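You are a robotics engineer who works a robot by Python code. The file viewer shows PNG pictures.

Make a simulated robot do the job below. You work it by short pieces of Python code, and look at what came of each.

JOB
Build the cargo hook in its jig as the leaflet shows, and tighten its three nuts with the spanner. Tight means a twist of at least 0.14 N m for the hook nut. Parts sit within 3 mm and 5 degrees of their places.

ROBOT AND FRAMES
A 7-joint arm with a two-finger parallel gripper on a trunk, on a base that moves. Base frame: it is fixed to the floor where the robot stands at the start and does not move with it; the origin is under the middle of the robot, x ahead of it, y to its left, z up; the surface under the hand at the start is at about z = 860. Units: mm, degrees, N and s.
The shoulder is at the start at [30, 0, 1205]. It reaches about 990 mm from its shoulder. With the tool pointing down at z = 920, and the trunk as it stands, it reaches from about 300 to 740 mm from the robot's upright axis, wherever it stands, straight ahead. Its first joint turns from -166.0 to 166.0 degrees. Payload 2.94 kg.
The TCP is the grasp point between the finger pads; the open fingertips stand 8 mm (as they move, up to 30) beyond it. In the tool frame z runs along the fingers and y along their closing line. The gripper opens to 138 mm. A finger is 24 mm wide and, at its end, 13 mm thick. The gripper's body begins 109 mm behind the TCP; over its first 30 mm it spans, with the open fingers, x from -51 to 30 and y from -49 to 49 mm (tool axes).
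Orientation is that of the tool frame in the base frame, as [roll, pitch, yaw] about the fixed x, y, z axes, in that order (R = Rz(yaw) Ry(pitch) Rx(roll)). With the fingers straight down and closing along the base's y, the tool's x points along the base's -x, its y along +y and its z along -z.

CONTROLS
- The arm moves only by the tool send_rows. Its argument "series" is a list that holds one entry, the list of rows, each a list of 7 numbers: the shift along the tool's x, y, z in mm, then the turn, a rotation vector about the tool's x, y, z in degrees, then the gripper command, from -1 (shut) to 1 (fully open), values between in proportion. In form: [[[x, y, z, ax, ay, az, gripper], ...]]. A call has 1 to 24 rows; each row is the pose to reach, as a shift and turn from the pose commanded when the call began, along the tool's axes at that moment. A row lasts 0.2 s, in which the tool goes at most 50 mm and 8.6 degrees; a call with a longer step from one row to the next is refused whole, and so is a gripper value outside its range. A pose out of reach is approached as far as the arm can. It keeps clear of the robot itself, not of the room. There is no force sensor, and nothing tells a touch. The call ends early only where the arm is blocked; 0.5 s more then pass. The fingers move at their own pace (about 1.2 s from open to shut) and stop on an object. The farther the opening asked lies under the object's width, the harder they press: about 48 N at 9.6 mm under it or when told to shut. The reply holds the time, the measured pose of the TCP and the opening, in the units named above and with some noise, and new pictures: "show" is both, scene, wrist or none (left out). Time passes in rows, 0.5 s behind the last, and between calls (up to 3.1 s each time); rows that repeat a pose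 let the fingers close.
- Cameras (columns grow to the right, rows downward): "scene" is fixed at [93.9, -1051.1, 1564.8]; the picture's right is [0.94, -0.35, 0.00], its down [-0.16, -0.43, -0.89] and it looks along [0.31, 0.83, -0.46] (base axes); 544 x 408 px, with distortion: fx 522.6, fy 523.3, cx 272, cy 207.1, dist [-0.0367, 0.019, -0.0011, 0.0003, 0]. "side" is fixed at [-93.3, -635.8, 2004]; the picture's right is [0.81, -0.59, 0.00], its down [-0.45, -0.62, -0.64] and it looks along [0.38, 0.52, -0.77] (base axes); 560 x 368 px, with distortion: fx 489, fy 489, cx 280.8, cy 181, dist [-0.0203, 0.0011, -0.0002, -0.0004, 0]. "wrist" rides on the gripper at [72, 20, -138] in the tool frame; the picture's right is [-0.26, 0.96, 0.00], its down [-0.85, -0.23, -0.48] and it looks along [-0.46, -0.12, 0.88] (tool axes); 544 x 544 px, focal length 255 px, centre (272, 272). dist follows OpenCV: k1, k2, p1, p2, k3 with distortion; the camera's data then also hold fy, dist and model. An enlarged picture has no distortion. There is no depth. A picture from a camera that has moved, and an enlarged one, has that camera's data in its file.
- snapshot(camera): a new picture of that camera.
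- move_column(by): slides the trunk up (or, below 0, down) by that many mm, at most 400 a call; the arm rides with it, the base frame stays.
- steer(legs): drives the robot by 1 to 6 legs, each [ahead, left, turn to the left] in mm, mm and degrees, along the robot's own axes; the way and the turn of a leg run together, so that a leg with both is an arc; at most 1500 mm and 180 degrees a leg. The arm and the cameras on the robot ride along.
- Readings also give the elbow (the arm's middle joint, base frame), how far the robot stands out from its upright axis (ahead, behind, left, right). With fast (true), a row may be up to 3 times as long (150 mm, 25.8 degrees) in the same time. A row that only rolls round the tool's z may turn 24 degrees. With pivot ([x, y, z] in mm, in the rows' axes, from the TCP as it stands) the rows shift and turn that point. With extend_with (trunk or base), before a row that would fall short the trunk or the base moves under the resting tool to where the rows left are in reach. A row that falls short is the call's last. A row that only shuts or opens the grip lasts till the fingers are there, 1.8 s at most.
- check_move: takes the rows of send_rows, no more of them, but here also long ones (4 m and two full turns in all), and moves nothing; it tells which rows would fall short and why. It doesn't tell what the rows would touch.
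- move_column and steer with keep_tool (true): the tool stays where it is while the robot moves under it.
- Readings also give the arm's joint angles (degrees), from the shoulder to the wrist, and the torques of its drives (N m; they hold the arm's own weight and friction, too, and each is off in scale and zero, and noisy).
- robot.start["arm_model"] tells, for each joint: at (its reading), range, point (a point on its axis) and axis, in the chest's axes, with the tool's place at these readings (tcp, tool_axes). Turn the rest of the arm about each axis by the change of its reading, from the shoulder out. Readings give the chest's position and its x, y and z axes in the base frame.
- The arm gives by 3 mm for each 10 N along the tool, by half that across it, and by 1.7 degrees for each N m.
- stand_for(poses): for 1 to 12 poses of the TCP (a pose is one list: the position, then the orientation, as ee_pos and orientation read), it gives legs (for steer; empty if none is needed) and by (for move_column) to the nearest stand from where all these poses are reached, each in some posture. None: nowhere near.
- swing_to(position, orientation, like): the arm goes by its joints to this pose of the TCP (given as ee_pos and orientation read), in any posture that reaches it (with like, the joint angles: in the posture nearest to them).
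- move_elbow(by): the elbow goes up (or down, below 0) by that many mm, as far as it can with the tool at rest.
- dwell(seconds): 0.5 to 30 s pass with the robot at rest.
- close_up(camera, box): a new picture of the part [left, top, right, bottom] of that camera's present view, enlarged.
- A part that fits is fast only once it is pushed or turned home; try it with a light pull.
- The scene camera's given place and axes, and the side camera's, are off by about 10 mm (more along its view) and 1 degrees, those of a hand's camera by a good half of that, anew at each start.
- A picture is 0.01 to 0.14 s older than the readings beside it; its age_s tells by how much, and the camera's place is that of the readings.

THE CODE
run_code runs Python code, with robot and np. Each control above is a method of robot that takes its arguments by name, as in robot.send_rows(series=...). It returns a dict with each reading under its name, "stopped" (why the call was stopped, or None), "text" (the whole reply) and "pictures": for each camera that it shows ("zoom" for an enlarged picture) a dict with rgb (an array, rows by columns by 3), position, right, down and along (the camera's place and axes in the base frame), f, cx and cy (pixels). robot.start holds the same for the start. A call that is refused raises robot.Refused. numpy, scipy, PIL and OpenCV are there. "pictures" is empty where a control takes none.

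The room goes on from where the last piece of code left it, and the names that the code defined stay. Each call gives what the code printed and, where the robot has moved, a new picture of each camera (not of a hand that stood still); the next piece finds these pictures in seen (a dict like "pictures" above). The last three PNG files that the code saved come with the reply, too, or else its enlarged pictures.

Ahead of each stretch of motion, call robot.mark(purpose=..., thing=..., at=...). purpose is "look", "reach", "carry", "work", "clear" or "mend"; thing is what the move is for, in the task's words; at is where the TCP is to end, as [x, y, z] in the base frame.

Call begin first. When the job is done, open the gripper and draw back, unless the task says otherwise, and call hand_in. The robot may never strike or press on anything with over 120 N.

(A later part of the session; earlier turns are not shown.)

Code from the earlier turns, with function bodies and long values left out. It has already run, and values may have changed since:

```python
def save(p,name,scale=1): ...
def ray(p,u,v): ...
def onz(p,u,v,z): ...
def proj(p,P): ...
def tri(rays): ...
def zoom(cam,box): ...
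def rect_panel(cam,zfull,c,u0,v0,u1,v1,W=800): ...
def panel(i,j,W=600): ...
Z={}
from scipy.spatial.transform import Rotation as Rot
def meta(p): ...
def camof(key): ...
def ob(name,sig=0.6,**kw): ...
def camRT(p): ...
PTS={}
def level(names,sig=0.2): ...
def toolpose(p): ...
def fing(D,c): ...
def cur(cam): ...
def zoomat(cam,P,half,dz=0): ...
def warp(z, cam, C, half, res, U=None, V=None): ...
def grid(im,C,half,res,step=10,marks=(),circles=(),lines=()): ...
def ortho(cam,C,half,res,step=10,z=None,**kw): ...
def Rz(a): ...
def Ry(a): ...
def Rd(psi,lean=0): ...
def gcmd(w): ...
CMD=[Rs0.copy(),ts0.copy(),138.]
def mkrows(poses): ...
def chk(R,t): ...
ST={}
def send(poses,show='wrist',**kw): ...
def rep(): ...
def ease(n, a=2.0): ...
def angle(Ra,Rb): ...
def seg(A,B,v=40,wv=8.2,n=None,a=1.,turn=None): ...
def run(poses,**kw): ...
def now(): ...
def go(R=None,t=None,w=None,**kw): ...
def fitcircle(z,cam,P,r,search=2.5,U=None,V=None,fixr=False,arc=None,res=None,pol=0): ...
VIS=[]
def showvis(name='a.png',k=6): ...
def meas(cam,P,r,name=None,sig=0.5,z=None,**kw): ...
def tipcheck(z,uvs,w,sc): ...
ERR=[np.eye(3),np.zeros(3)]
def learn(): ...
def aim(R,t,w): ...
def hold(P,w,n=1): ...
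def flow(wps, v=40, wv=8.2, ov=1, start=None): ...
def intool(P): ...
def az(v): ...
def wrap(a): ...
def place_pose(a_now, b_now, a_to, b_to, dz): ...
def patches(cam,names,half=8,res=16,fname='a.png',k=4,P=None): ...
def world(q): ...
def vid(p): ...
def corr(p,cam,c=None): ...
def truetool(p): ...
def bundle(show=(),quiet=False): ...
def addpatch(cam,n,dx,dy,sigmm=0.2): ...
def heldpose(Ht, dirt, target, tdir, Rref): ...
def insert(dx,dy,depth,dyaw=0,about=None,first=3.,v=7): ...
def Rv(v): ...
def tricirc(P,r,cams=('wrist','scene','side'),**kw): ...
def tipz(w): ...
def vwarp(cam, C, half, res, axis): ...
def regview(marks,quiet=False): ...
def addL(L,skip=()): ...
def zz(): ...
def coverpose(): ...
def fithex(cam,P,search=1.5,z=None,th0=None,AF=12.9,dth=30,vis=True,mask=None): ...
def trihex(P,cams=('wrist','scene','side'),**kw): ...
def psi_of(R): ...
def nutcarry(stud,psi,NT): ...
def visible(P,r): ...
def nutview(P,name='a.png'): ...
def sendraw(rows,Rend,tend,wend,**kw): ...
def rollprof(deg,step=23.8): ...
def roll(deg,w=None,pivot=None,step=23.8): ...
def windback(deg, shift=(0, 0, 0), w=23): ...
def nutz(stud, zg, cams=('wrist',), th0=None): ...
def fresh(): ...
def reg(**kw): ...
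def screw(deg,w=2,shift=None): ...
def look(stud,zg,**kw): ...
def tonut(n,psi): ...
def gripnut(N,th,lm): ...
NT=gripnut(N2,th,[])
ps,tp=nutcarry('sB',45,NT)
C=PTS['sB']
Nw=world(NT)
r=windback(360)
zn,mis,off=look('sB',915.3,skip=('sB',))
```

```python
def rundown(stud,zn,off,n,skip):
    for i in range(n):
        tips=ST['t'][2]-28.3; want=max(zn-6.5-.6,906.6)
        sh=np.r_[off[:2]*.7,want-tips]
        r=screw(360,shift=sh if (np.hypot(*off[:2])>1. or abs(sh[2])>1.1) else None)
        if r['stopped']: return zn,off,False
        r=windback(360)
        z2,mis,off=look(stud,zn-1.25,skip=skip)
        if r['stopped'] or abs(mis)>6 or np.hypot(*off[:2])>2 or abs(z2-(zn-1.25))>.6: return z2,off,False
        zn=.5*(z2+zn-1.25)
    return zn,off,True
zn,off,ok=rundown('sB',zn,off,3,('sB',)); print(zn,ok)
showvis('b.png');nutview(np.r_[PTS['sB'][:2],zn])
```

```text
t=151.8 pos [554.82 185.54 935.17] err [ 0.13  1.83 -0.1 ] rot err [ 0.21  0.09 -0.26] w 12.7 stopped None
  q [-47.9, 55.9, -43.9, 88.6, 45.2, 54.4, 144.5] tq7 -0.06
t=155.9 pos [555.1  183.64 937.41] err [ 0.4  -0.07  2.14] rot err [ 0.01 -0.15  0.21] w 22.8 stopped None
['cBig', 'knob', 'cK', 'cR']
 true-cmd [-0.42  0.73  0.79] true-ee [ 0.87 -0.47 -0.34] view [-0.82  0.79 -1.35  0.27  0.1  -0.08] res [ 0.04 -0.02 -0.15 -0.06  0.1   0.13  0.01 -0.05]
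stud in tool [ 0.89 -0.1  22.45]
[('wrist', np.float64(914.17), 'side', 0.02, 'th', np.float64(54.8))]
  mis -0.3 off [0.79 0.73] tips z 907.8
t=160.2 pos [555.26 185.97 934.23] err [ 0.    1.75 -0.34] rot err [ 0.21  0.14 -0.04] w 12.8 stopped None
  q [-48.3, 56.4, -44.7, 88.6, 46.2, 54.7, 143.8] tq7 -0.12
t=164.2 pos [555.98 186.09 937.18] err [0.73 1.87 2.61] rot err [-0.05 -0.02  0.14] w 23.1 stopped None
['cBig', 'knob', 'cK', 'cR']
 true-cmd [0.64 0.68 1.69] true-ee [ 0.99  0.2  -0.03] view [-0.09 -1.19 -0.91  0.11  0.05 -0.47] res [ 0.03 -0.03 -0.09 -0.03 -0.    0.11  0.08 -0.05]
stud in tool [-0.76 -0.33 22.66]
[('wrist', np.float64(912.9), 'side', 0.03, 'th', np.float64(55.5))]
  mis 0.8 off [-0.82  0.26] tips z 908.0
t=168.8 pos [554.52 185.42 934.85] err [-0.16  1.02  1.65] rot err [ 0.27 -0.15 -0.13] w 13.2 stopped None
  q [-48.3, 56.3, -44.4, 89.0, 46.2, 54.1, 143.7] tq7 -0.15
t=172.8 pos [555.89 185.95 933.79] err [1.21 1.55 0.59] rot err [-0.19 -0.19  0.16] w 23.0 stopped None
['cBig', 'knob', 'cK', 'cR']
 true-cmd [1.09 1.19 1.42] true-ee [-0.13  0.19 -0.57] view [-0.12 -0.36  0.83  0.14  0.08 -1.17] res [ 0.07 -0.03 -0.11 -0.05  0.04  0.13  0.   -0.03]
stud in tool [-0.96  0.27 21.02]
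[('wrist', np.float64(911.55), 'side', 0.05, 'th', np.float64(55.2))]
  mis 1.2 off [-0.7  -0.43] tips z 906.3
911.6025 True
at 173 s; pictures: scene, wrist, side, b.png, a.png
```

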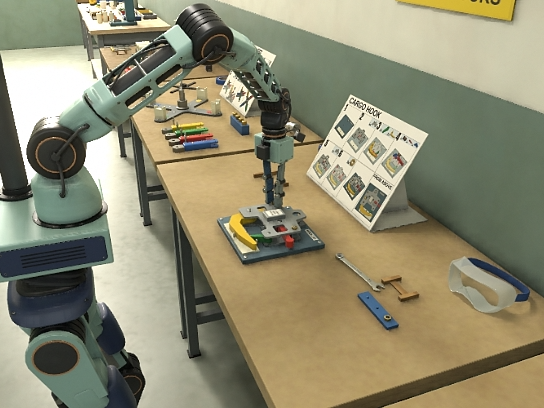

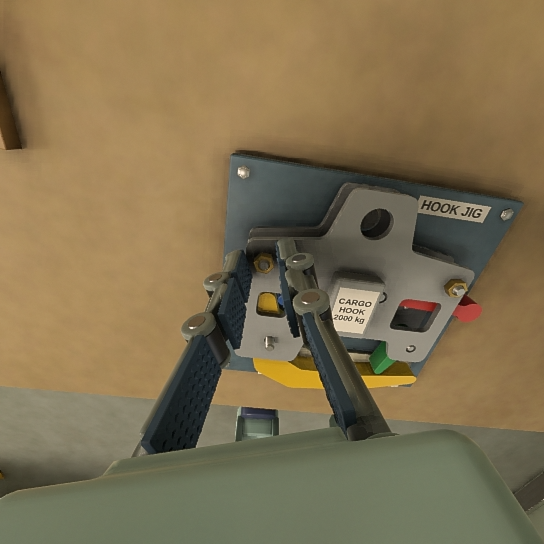

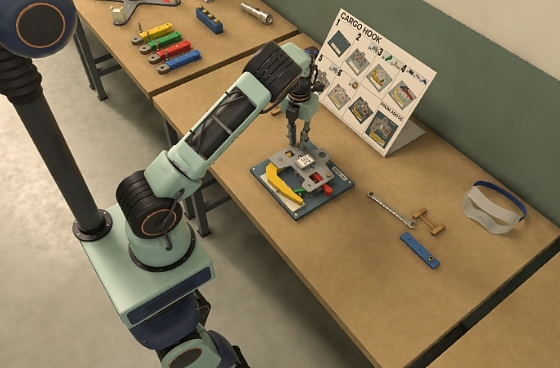

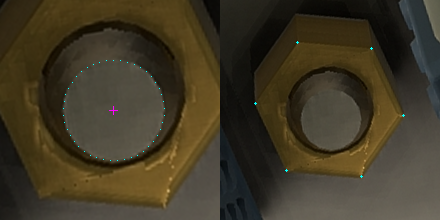

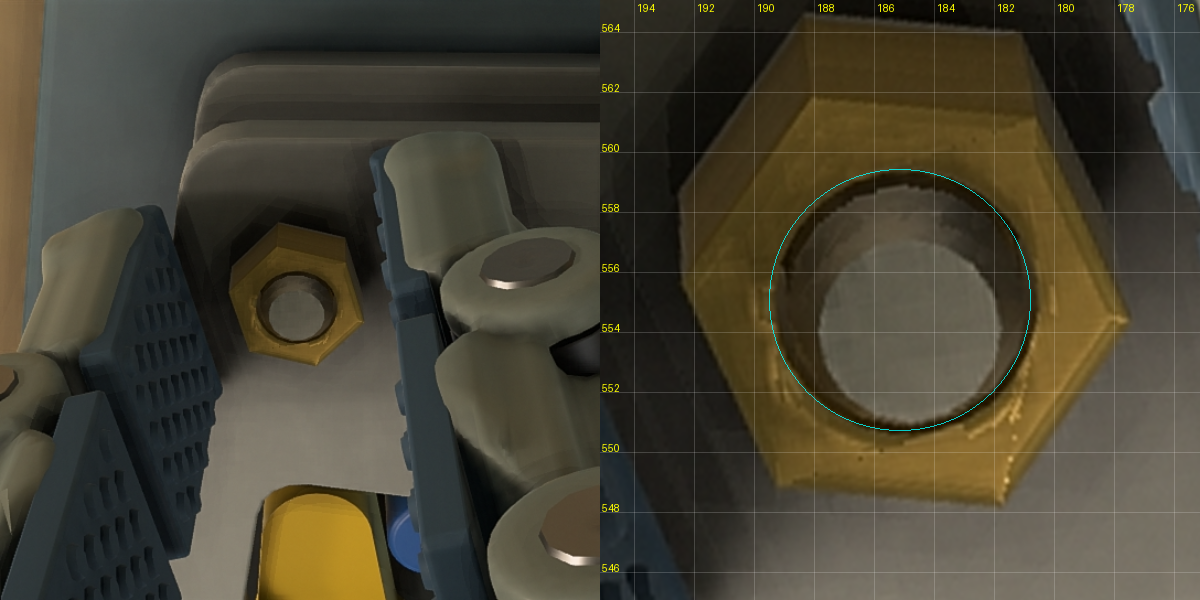

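```python
r=screw(350)
robot.mark(purpose='clear',thing='second nut',at=[float(x) for x in CMD[1]+[0,0,30]])
r=run(hold(now(),24))
zn,mis,off=look('sB',910.4,skip=('sB',));VIS.clear()
r=tonut('nut3',-59.1); print(r['joint angles'])
fresh();L=regview([('nut3',4.35,dict(search=3))])
N3,th=fithex('wrist',PTS['nut3'],search=.5);print(N3,th,intool(N3),psi_of(ST['R']),ST['t'])
showvis('b.png')
```

```text
t=177.3 pos [556.06 186.76 932.96] err [ 1.38  2.36 -0.24] rot err [ 0.03  0.06 -0.08] w 13.1 stopped None
  q [-47.5, 56.0, -43.1, 88.3, 44.5, 53.9, 135.1] tq7 -0.13
t=178.0 pos [554.79 185.6  934.26] err [0.12 1.19 1.05] rot err [-0.11  0.01 -0.06] w 24.2 stopped None
['cBig', 'knob', 'cK', 'cR']
 true-cmd [0.28 0.94 0.98] true-ee [-0.05  0.05  0.08] view [ 0.16 -0.25 -0.08  0.33  0.11 -0.11] res [-0.03 -0.14 -0.12 -0.09 -0.03  0.09  2.3   0.17]
stud in tool [-0.3   0.52 20.58]
[('wrist', np.float64(910.4), 'side', 0.05, 'th', np.float64(4.9))]
  mis 0.1 off [ 0.11 -0.18] tips z 905.9
16 every row is in reach
t=181.6 pos [ 618.55 -329.11  917.24] err [ 0.67 -0.98  0.62] rot err [ 0.06 -0.05  0.25] w 24.2 stopped None
[19.5, 69.5, -24.3, 49.2, 25.3, 65.2, 19.3]
  nut3 [ 0.15 -0.7 ] r 4.34;
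 true-cmd [ 0.64 -0.96  0.42] true-ee [-0.18  0.92 -0.26] view [-0.03  0.03 -0.2   0.01  0.   -0.  ] res [ 0.   -0.02]
[ 617.88411599 -327.87468631  872.71770134] 30.96970195568538 [ 1.32961157  0.01258675 44.32206186] -58.84921611231944 [ 618.52388245 -329.07932109  917.03872058]
at 182 s; pictures: scene, wrist, side, b.png
```

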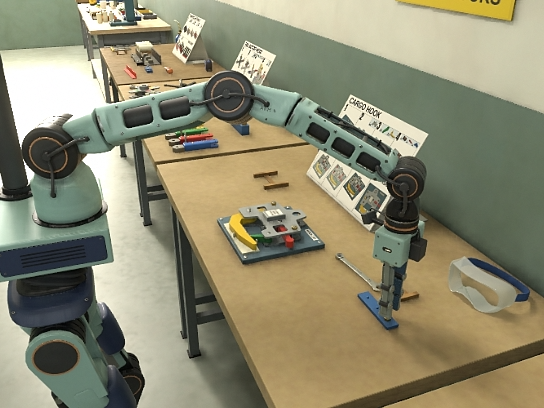

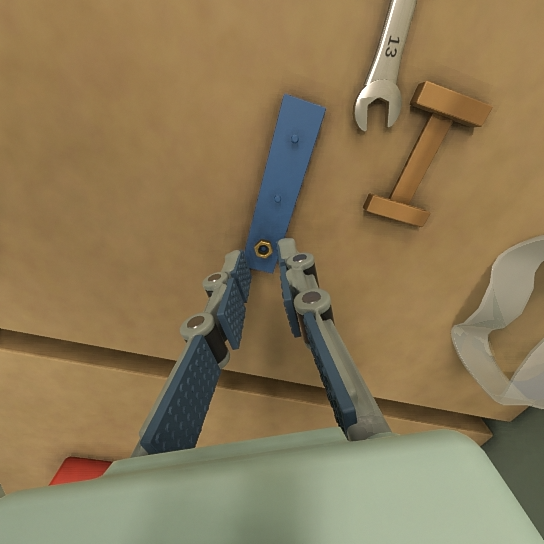

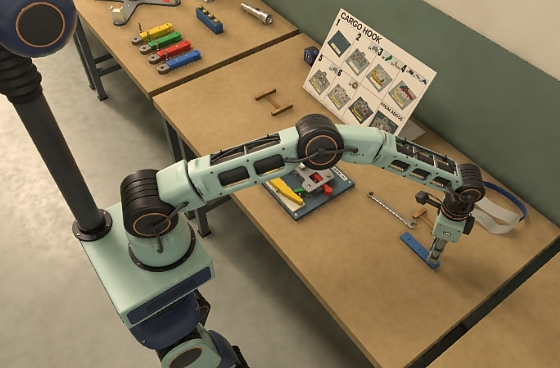

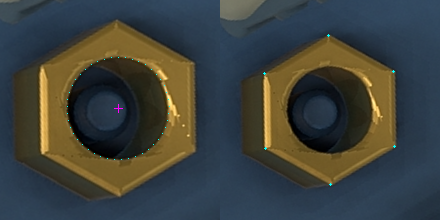

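```python
NT=gripnut(N3,th,[]); assert 12<ST['w']<14 and abs(NT[1])<.6
ERR[1]=np.array([.5,1.,1.3])
ps,tp=nutcarry('sA',45,NT)
robot.mark(purpose='carry',thing='third nut',at=[float(x) for x in tp-[0,0,8]])
r=run(ps); print(r['joint angles'])
L=reg(skip=('sA',),quiet=False); Nw=world(NT); print('nut',Nw,'to stud',PTS['sA']-Nw,'tilt',np.degrees(Rot.from_matrix(ST['R']@Rd(45).T).as_rotvec()))
showvis('b.png');C=PTS['sA']
save(np.hstack([ortho('wrist',C,10,30,2,circles=[(*C[:2],3.0)]),ortho('wrist',Nw,10,30,2,circles=[(*Nw[:2],4.35)])]),'a.png')
```

```text
[ -0.63976645   1.20463477 -44.32101924] -0.1810819319951804 -21.421019239015095
t=183.1 pos [ 617.14 -326.2   897.2 ] err [-0.1   0.72  2.  ] rot err [-0.1  -0.21 -0.13] w 12.8 stopped None

 true-cmd [-0.41  0.38  1.73] true-ee [0.24 0.26 0.12] view [-0.3  -0.34 -0.28  0.    0.    0.  ] res []
wrist None [ 617.97 -328.54  872.72] r 4.35 shift [ 0.08 -0.66]
[-2.21476041 -0.10275737 24.21286389] [ 616.83834251 -326.53665924  896.92300672]
18 every row is in reach
t=187.1 pos [475.02 165.65 948.63] err [-0.04 -0.16  1.61] rot err [ 0.24 -0.15  0.  ] w 12.8 stopped None
[-22.4, 35.8, -2.5, 107.8, 2.8, 36.2, -26.8]
['cBig', 'knob', 'cK', 'cR']  cBig [-0.26  0.61] r 11.46;  knob [-0.04  0.22] r 9.97;  cK [-0.25  0.56] r 4.58;  cR [-0.33  0.46] r 5.59;
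 true-cmd [0.07 0.08 1.76] true-ee [ 0.53 -1.31  0.08] view [0.11 0.24 0.15 0.16 0.03 0.  ] res [-0.06 -0.01  0.12 -0.01 -0.16 -0.05  0.05  0.11]
nut [476.82272644 167.55039692 924.58072285] to stud [  0.37875241   0.75384378 -10.97794796] tilt [ 0.39866669 -0.12548738  0.00377994]
at 187 s; pictures: scene, wrist, side, b.png, a.png
```

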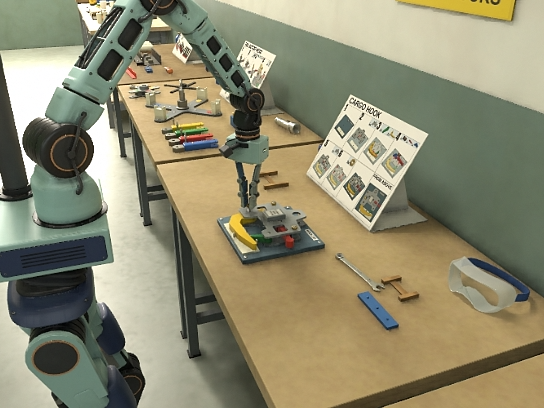

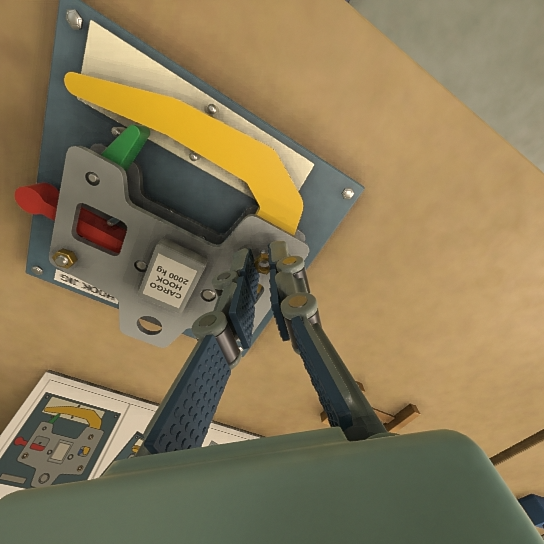

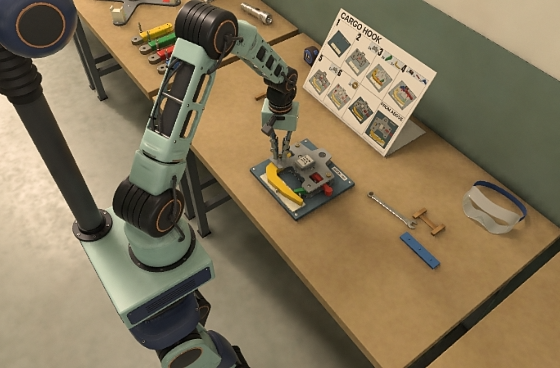

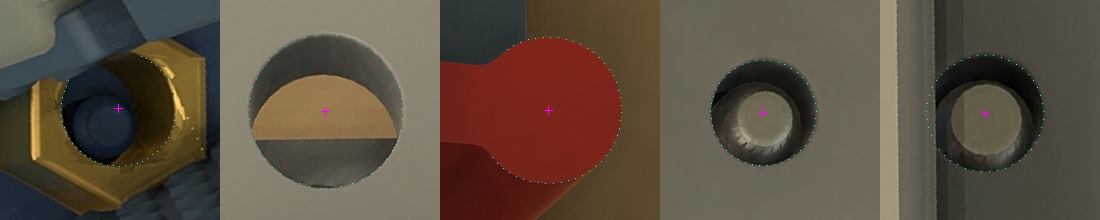

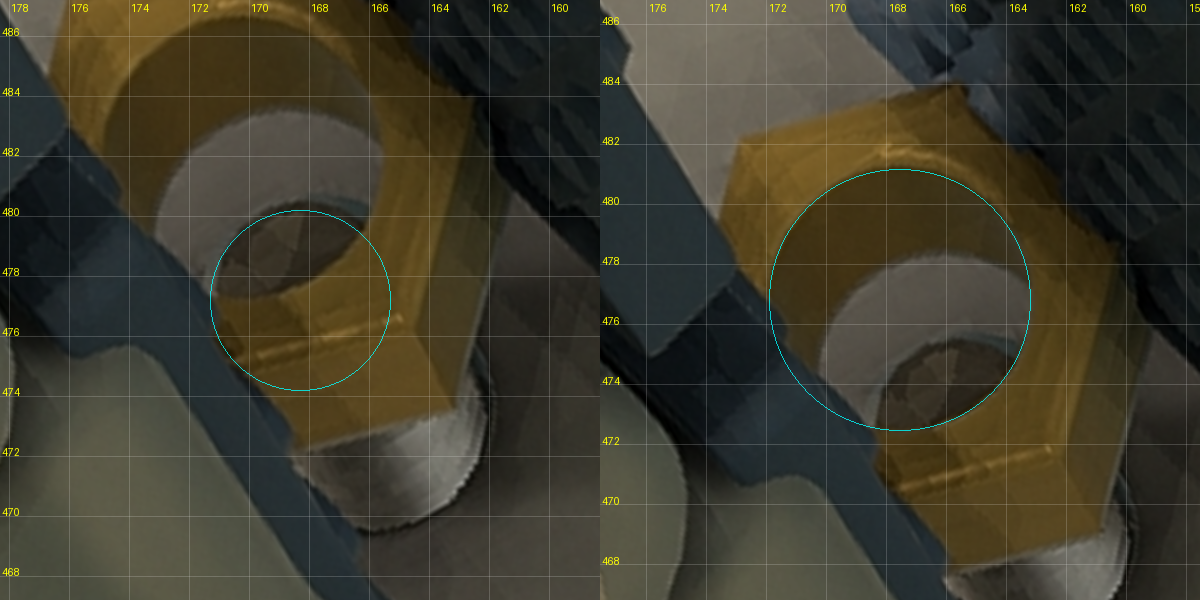

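```python
r=insert(.35,.6,11,v=3,first=2)
L=reg(skip=('sA',)); Nw=world(NT); print('nut',Nw,'to stud',PTS['sA']-Nw);VIS.clear()
nutview(Nw)
```

```text
t=188.5 pos [476.08 166.42 939.82] err [0.67 0.01 3.8 ] rot err [ 0.24 -0.23 -0.11] w 12.8 stopped None
went down 8.96 of 11 dtq [-0.41  2.89  0.48  1.22 -0.05 -0.22  0.11]
['cBig', 'cK', 'cR']
 true-cmd [0.7  0.52 3.24] true-ee [ 0.72  0.23 -0.54] view [ 0.04  0.52 -0.56  0.03  0.02 -0.12] res [-0.08 -0.07  0.    0.    0.09  0.07]
nut [477.85007719 168.53346722 915.06031611] to stud [-0.64859834 -0.22922652 -1.45754121]
at 189 s; pictures: scene, wrist, side, a.png
```

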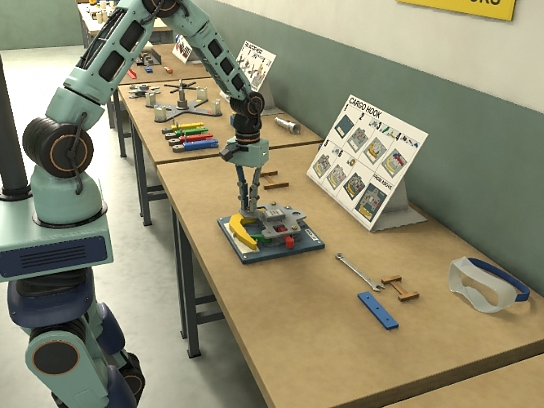

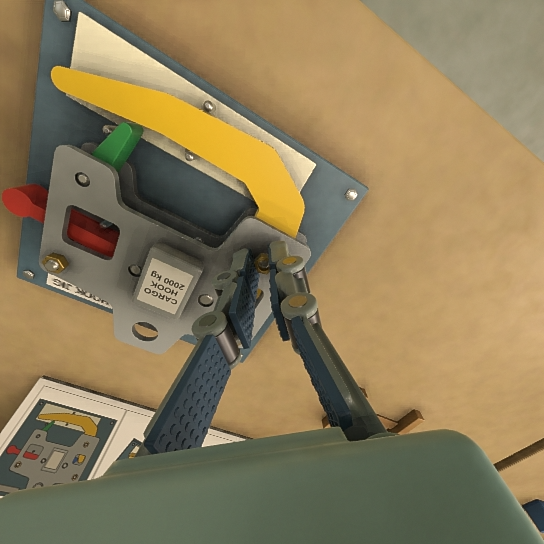

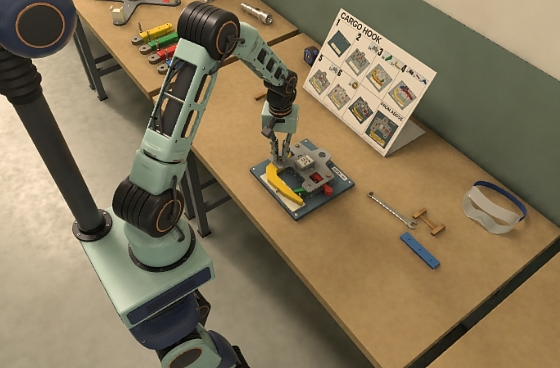

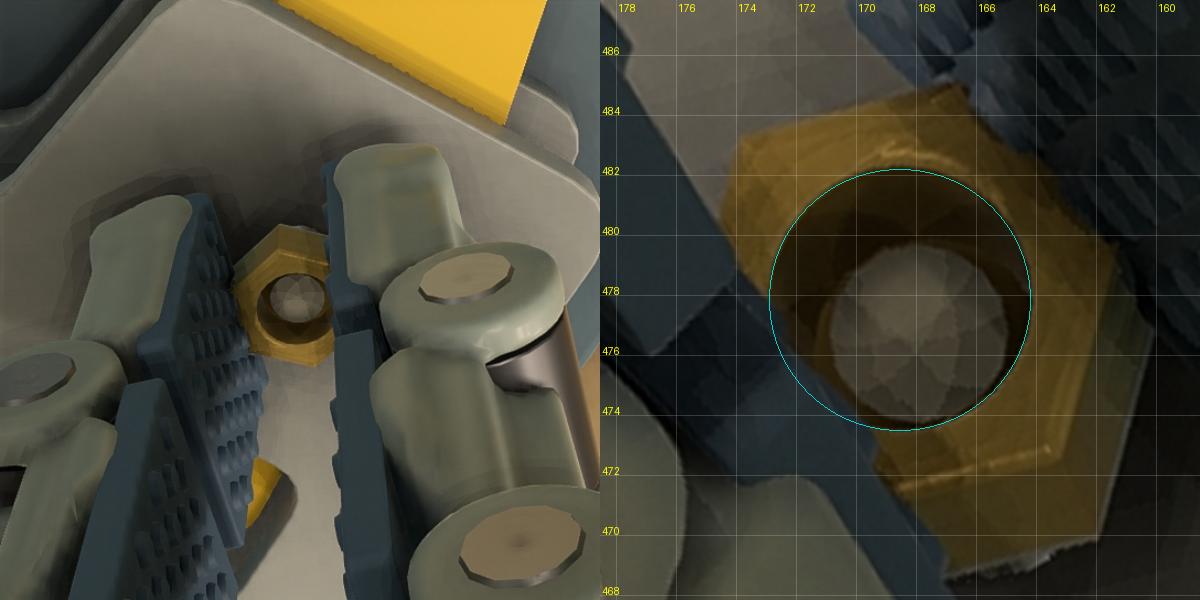

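```python
robot.mark(purpose='work',thing='third nut',at=[float(x) for x in CMD[1]-[0,0,2]])
r=roll(200,pivot=[-1.7,0,0]); print(r['joint angles'])
sh=CMD[0]@np.array([-1.7,0,0]); sh[2]=0
r=windback(360,shift=sh,w=25); print(r['joint angles'])
zn,mis,off=look('sA',915.3,skip=('sA','sB'))
showvis('b.png');nutview(np.r_[PTS['sA'][:2],zn])
```

```text
t=190.9 pos [478.33 168.39 937.63] err [0.18 0.06 1.61] rot err [ 0.13 -0.27  0.41] w 13.1 stopped None
[-57.3, 49.3, -48.9, 107.0, 50.3, 48.0, 136.5]
t=195.2 pos [476.88 166.68 937.55] err [ 0.27 -0.93  1.53] rot err [ 0.03 -0.11  0.08] w 24.9 stopped None
[7.2, 43.5, 35.8, 107.1, -37.3, 41.5, -154.9]
['cBig', 'knob', 'cK', 'cR', 'cL']
 true-cmd [1.36 0.75 0.8 ] true-ee [0.97 0.36 0.52] view [ 1.09  1.68 -0.73  0.19  0.05 -0.17] res [ 0.03 -0.01 -0.15 -0.05  0.08  0.17  0.1  -0.03 -0.1  -0.08]
stud in tool [-0.66 -0.07 23.21]
[('wrist', np.float64(915.41), 'side', 0.01, 'th', np.float64(55.1))]
  mis 0.2 off [-0.77 -0.06] tips z 908.5
at 195 s; pictures: scene, wrist, side, b.png, a.png
```

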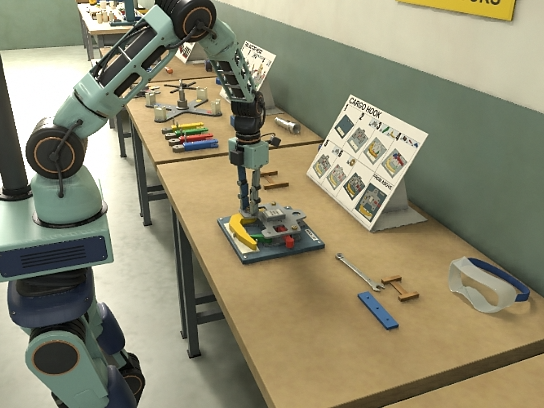

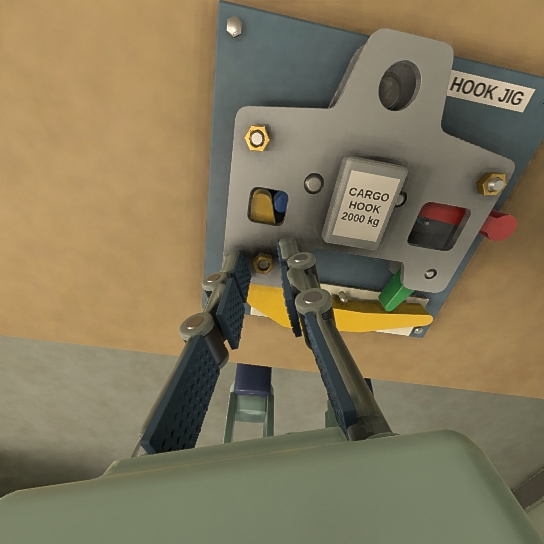

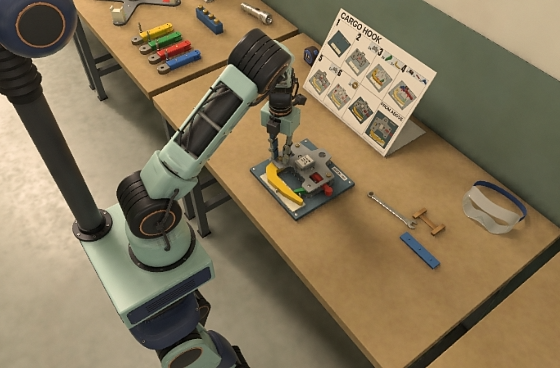

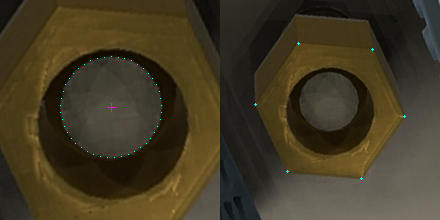

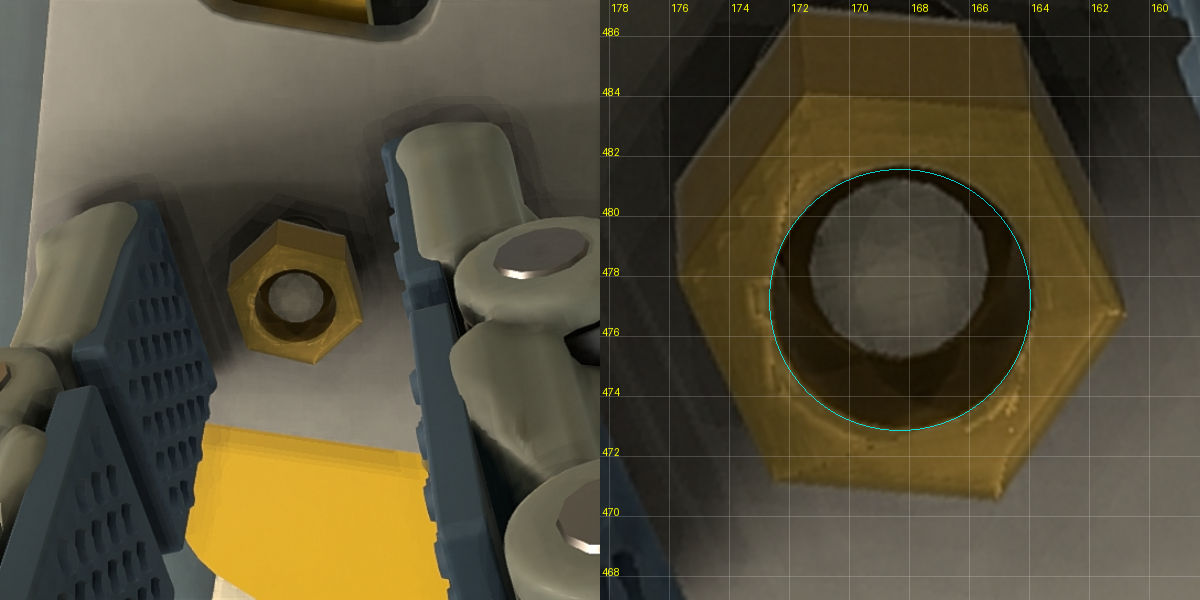

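```python
VIS.clear()
zn,off,ok=rundown('sA',zn,off,3,('sA','sB')); print(zn,ok)
if ok:
    r=screw(int(min(360,(zn-910.4)/1.25*360)))
    robot.mark(purpose='clear',thing='third nut',at=[float(x) for x in CMD[1]+[0,0,30]])
    r=run(hold(now(),26))
    zn,mis,off=look('sA',910.4,skip=('sA','sB'))
showvis('b.png');nutview(np.r_[PTS['sA'][:2],zn])
```

```text
t=199.9 pos [477.47 167.79 937.57] err [0.86 0.18 1.56] rot err [0.3  0.18 0.1 ] w 13.3 stopped None
  q [-56.7, 49.3, -48.1, 107.1, 50.3, 47.7, 136.7] tq7 -0.17
t=204.7 pos [476.71 167.53 936.7 ] err [ 0.09 -0.08  0.68] rot err [ 0.05  0.16 -0.  ] w 23.1 stopped None
['cBig', 'knob', 'cK', 'cR', 'cL']
 true-cmd [1.28 0.23 0.91] true-ee [ 0.1  -0.16  0.03] view [ 1.19  0.31  0.23  0.19  0.06 -0.22] res [ 0.04  0.01 -0.16 -0.06  0.1   0.17  0.1  -0.04 -0.09 -0.06]
stud in tool [-0.24 -0.42 23.33]
[('wrist', np.float64(914.15), 'side', 0.02, 'th', np.float64(55.4))]
  mis 0.6 off [-0.7   0.47] tips z 908.6
t=208.8 pos [477.05 168.27 934.94] err [0.93 0.33 0.49] rot err [-0.12 -0.07 -0.04] w 13.0 stopped None
  q [-57.6, 50.0, -48.9, 107.1, 50.9, 47.7, 136.9] tq7 -0.11
t=212.9 pos [476.21 169.91 936.12] err [0.08 1.97 1.67] rot err [-0.09 -0.24  0.21] w 23.2 stopped None
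['cBig', 'knob', 'cK', 'cR', 'cL']
 true-cmd [2.09 1.36 0.62] true-ee [ 1.22 -0.5  -0.54] view [ 2.   -0.61 -1.05  0.21  0.08 -0.23] res [ 0.02  0.04 -0.15 -0.03  0.11  0.1   0.09 -0.06 -0.05 -0.09]
stud in tool [-1.41  0.59 21.45]
[('wrist', np.float64(912.89), 'side', 0.03, 'th', np.float64(54.4))]
  mis -0.6 off [-1.02 -0.99] tips z 906.8
t=218.2 pos [477.16 168.27 934.24] err [ 1.74  1.03 -0.04] rot err [ 0.09  0.05 -0.13] w 13.3 stopped None
  q [-57.7, 50.1, -49.4, 107.4, 51.8, 48.1, 135.9] tq7 -0.05
t=223.3 pos [476.23 168.38 934.54] err [0.81 1.13 0.25] rot err [0.05 0.04 0.1 ] w 23.2 stopped None
['cBig', 'knob', 'cK', 'cR', 'cL']
 true-cmd [1.67 0.76 1.06] true-ee [ 3.19 -0.2  -0.65] view [ 0.86 -0.37  0.81  0.15  0.05 -0.25] res [ 0.06  0.02 -0.13 -0.03  0.11  0.11  0.04 -0.06 -0.06 -0.07]
stud in tool [ 0.23  0.   21.74]
[('wrist', np.float64(911.56), 'side', 0.05, 'th', np.float64(55.2))]
  mis 0.3 off [0.12 0.3 ] tips z 907.0
911.60375 True
t=227.6 pos [475.92 167.48 934.36] err [0.51 0.24 0.08] rot err [-0.04 -0.05 -0.29] w 13.2 stopped None
  q [-55.8, 48.6, -46.3, 107.3, 48.6, 46.1, 124.4] tq7 -0.03
t=228.1 pos [477.63 171.03 935.12] err [2.21 3.78 0.84] rot err [-0.02 -0.16 -0.03] w 25.9 stopped None
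['cBig', 'knob', 'cK', 'cR', 'cL']
 true-cmd [2.15 2.21 0.57] true-ee [ 1.27 -1.24  0.26] view [-0.06 -1.57 -0.26  0.17  0.03 -0.21] res [ 0.05  0.06 -0.14 -0.09  0.07  0.12  0.13 -0.02 -0.08 -0.06]
stud in tool [-1.05  0.9  21.25]
[('wrist', np.float64(910.39), 'side', 0.06, 'th', np.float64(9.0))]
  mis 0.2 off [-0.37 -1.15] tips z 906.6
at 228 s; pictures: scene, wrist, side, b.png, a.png
```

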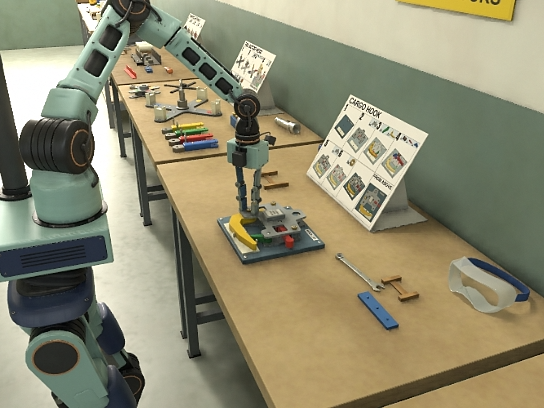

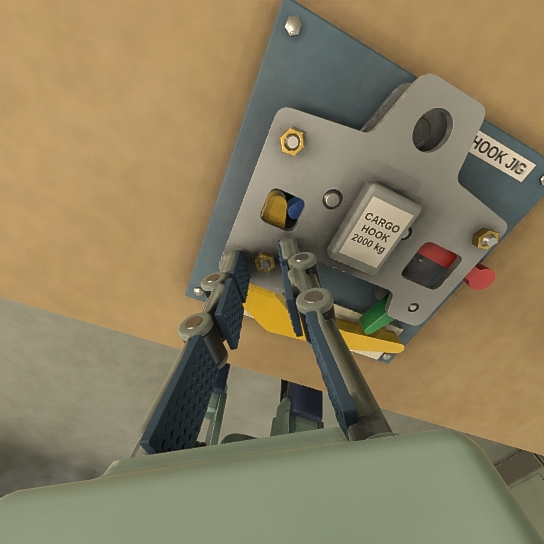

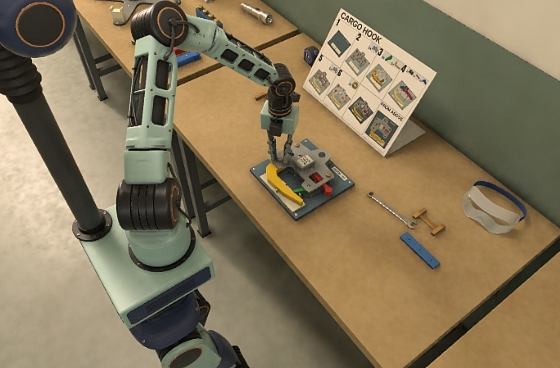

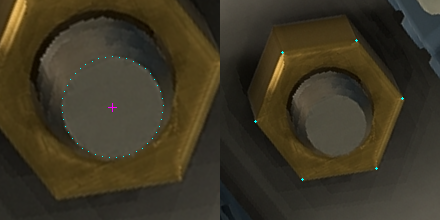

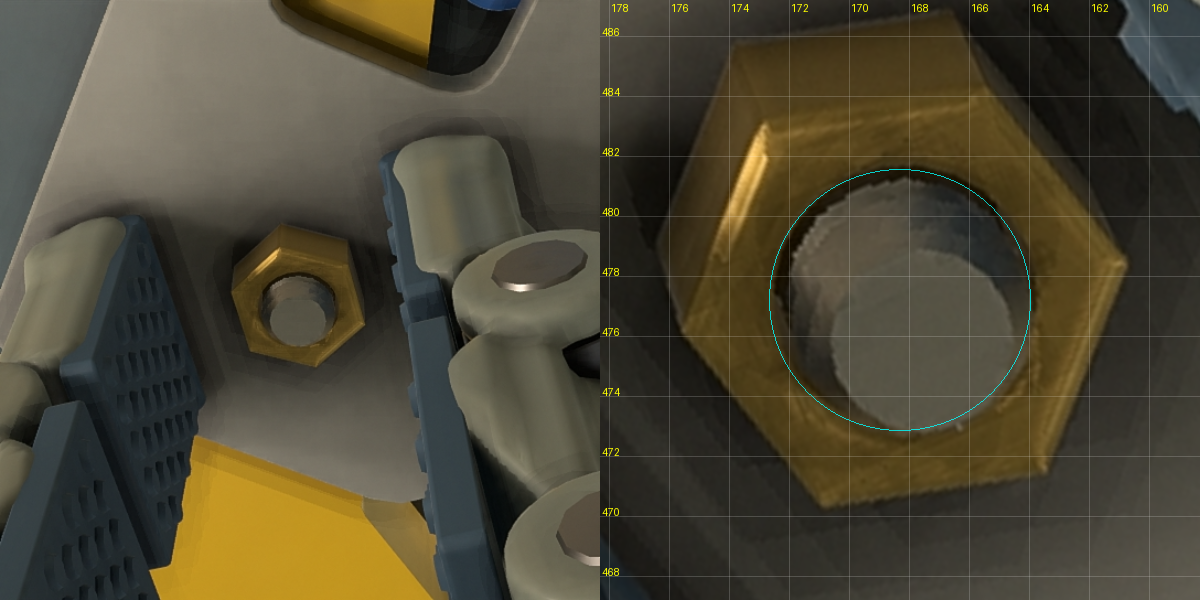

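```python
VIS.clear()
save(np.vstack([ortho('side',[652,-145,865],[28,92],9,10),ortho('scene',[652,-145,865],[28,92],9,10)]),'a.png')
save(np.hstack([ortho('side',[662,-215,865],20,14,2),ortho('scene',[662,-215,865],20,14,2),grid(warp(Z['sp1'],'wrist',[662,-215,865],20,14),[662,-215,865],20,14,2)]),'b.png')
save(np.vstack([zoomat('scene',[662,-205,863],20)['rgb'],zoomat('scene',[640,-80,863],20)['rgb']]),'c.png',2)
```

```text
at 228 s; pictures: a.png, b.png, c.png
```

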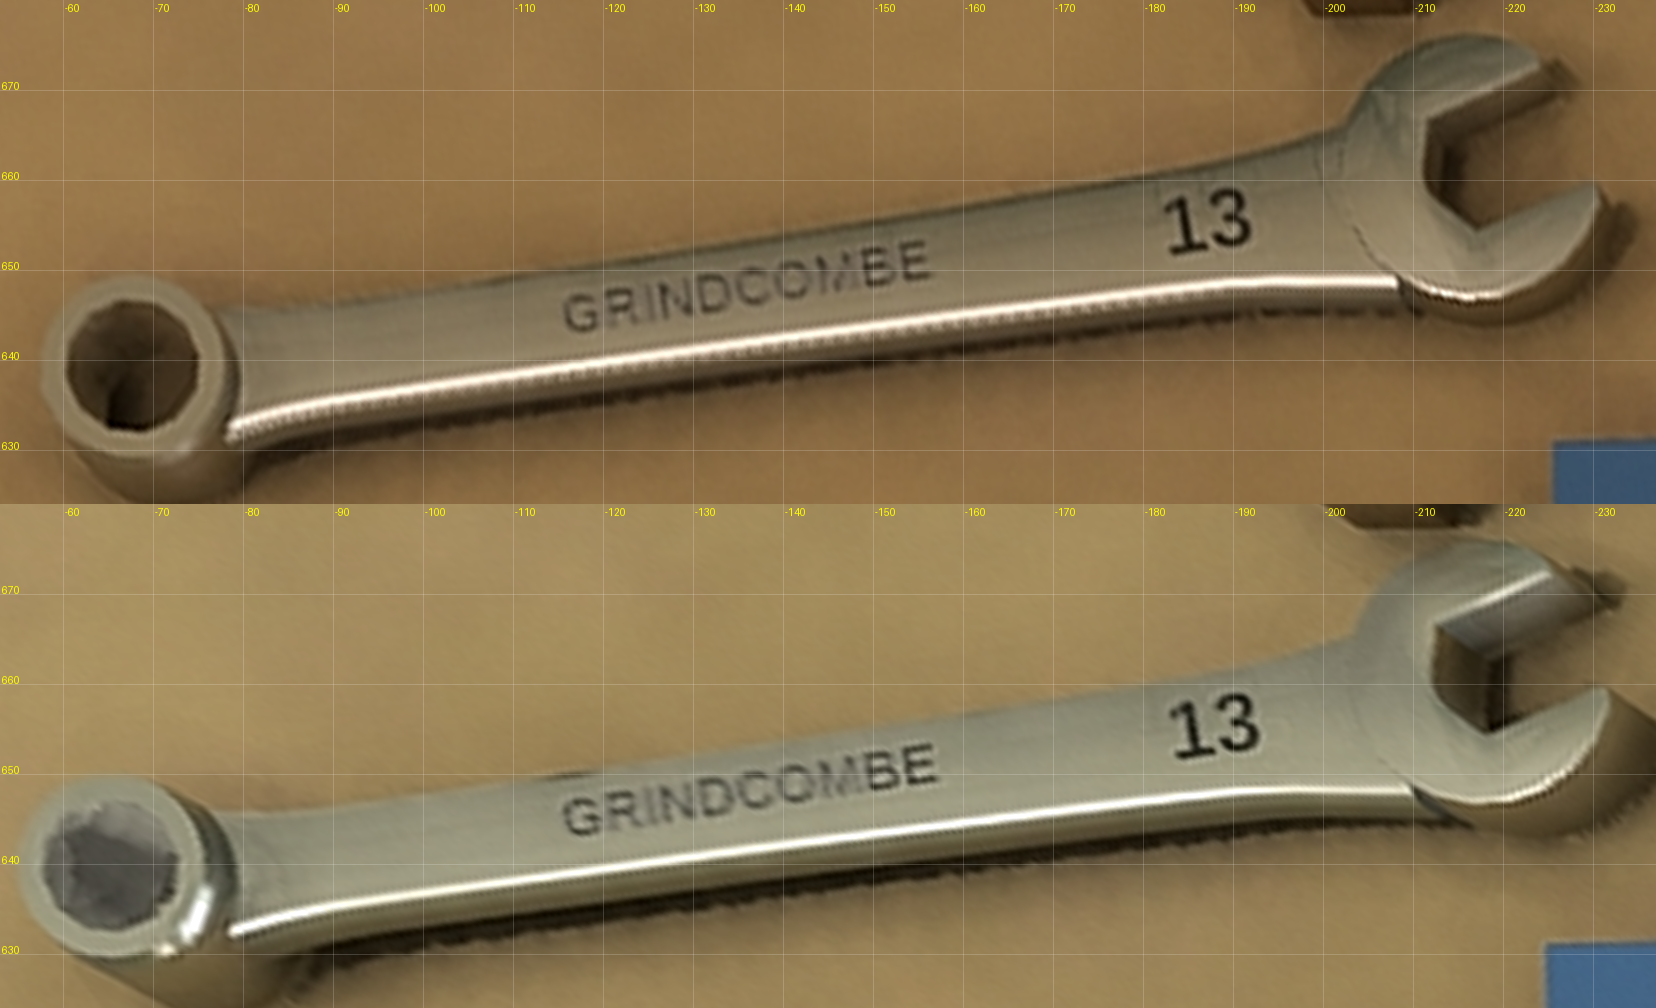

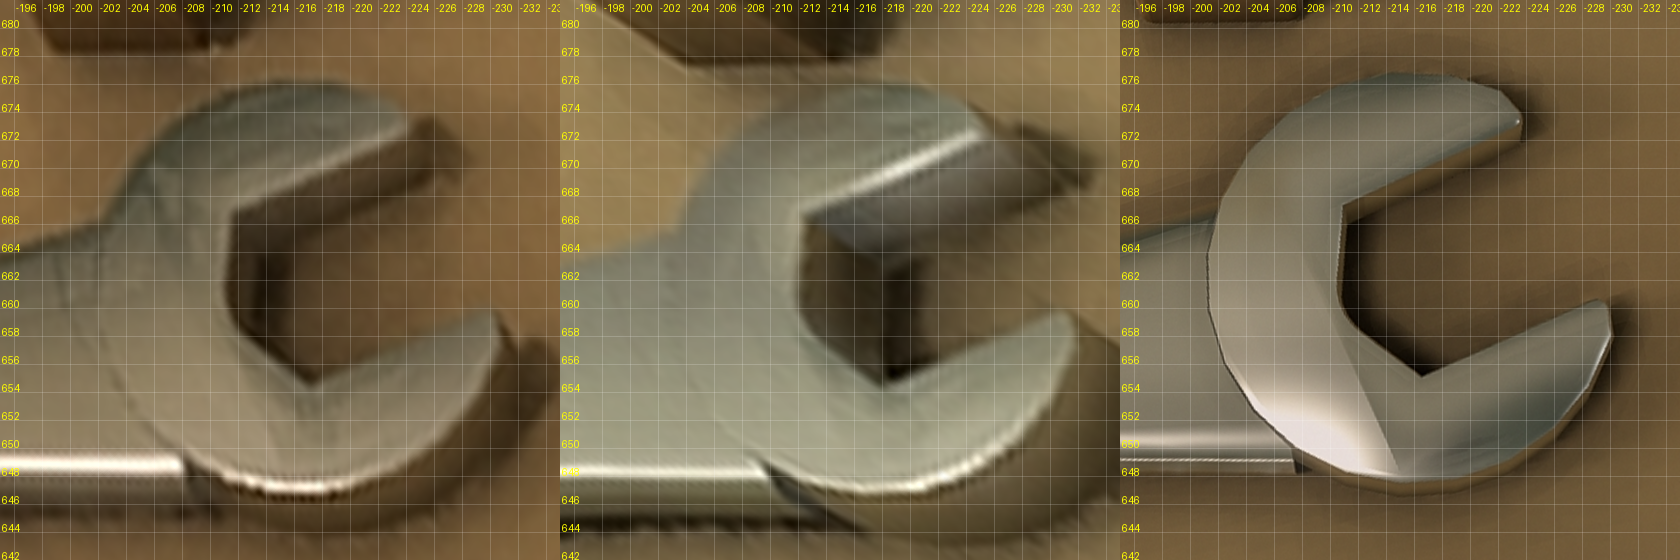

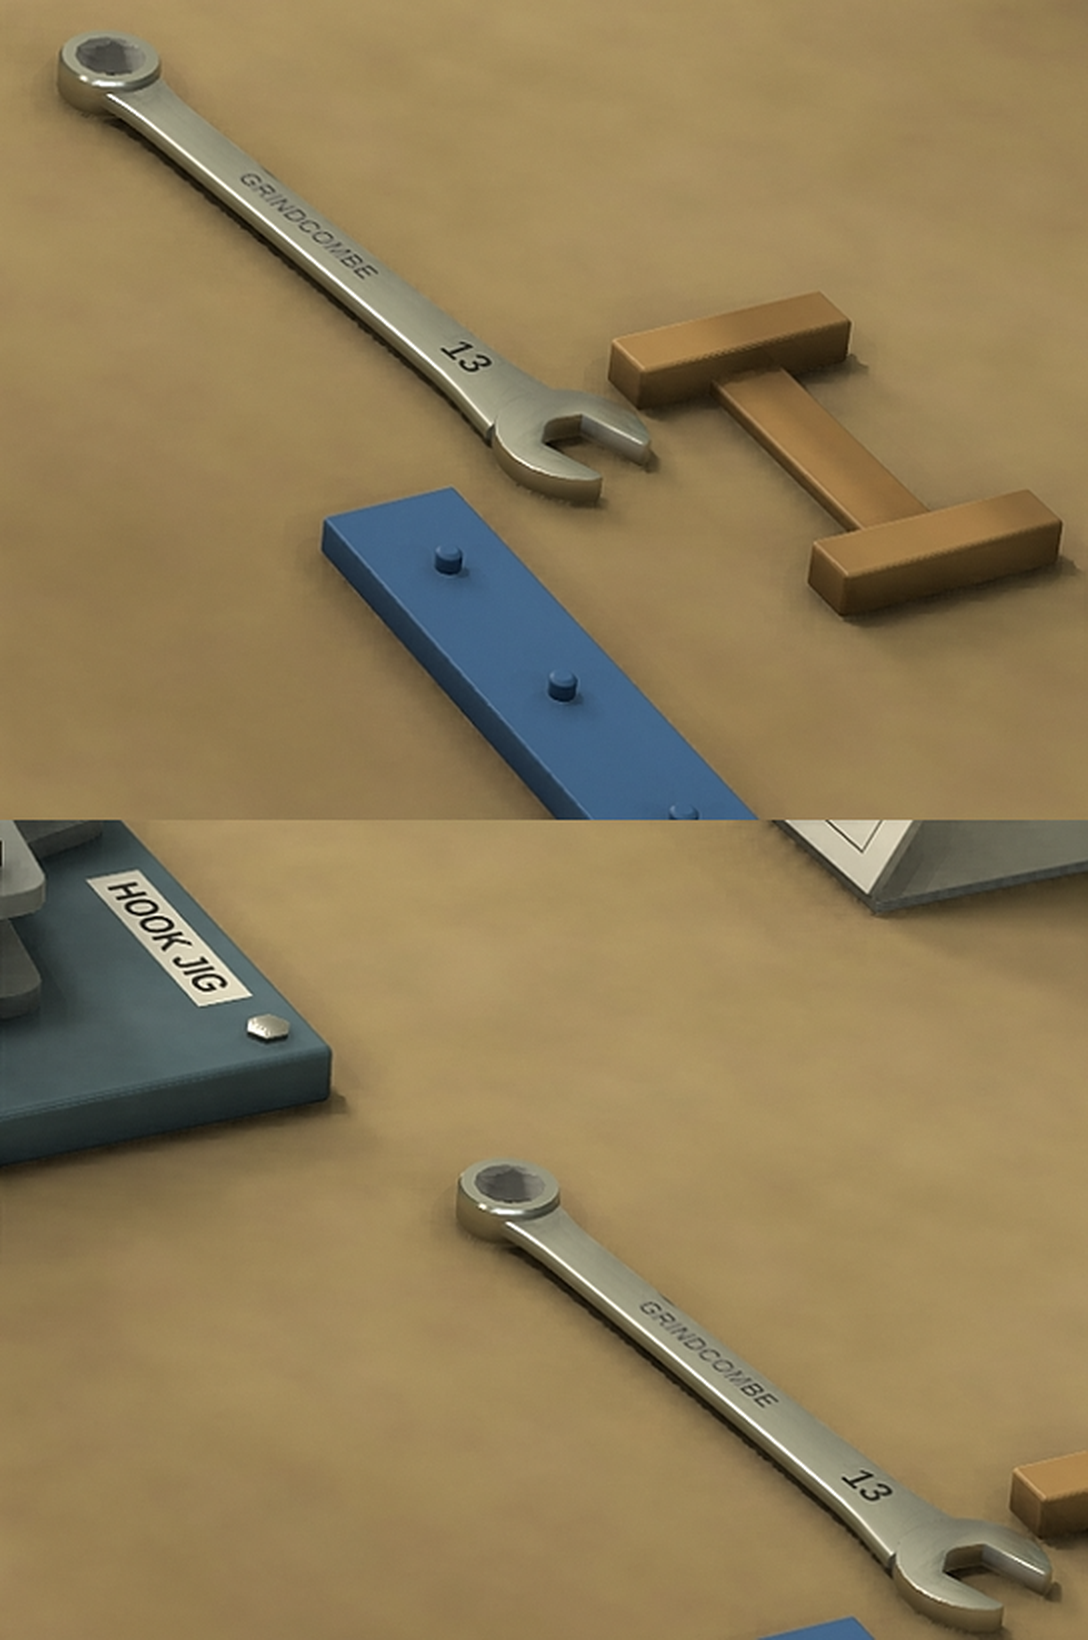

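```python
Gw=np.array([649.6,-151.5,858.3+1.2+28.1]); psi=98.3
ERR[1]=np.array([0,.2,1.])
H=aim(Rd(psi),Gw+[0,0,18],28)
turn=(psi-psi_of(CMD[0]))%360; print(turn)
ps=flow([(CMD[0],CMD[1]+[0,0,30],26,dict(v=16)),(H[0],H[1]+[0,0,50],28,dict(ov=1,wv=8.45,turn=turn)),(H[0],H[1],28,dict(v=16,ov=2))],v=42)
c=robot.check_move(series=[mkrows(ps[:20])])['text'];print(len(ps),c)
robot.mark(purpose='reach',thing='spanner',at=[float(x) for x in Gw])
r=run(ps); print(r['joint angles'],r['ee_pos'])
fresh();L=regview([])
save(ortho('wrist',[652,-145,864.2],[28,92],9,10,marks=[ST['t']]),'a.png')
save(ortho('wrist',[662,-215,863.1],20,20,2),'b.png')
```

```text
239.29999999999995
32 every row is in reach
t=235.2 pos [ 649.77 -151.23  907.11] err [0.17 0.47 2.51] rot err [-0.16 -0.11  0.15] w 28.1 stopped None
[16.5, 61.3, 5.6, 64.4, -6.2, 54.4, -108.5] [649.1, -151.4, 906.3]

 true-cmd [-0.21  0.37  1.94] true-ee [0.29 0.07 0.24] view [-0.37 -0.09 -0.57  0.    0.    0.  ] res []
at 235 s; pictures: scene, wrist, side, a.png, b.png
```

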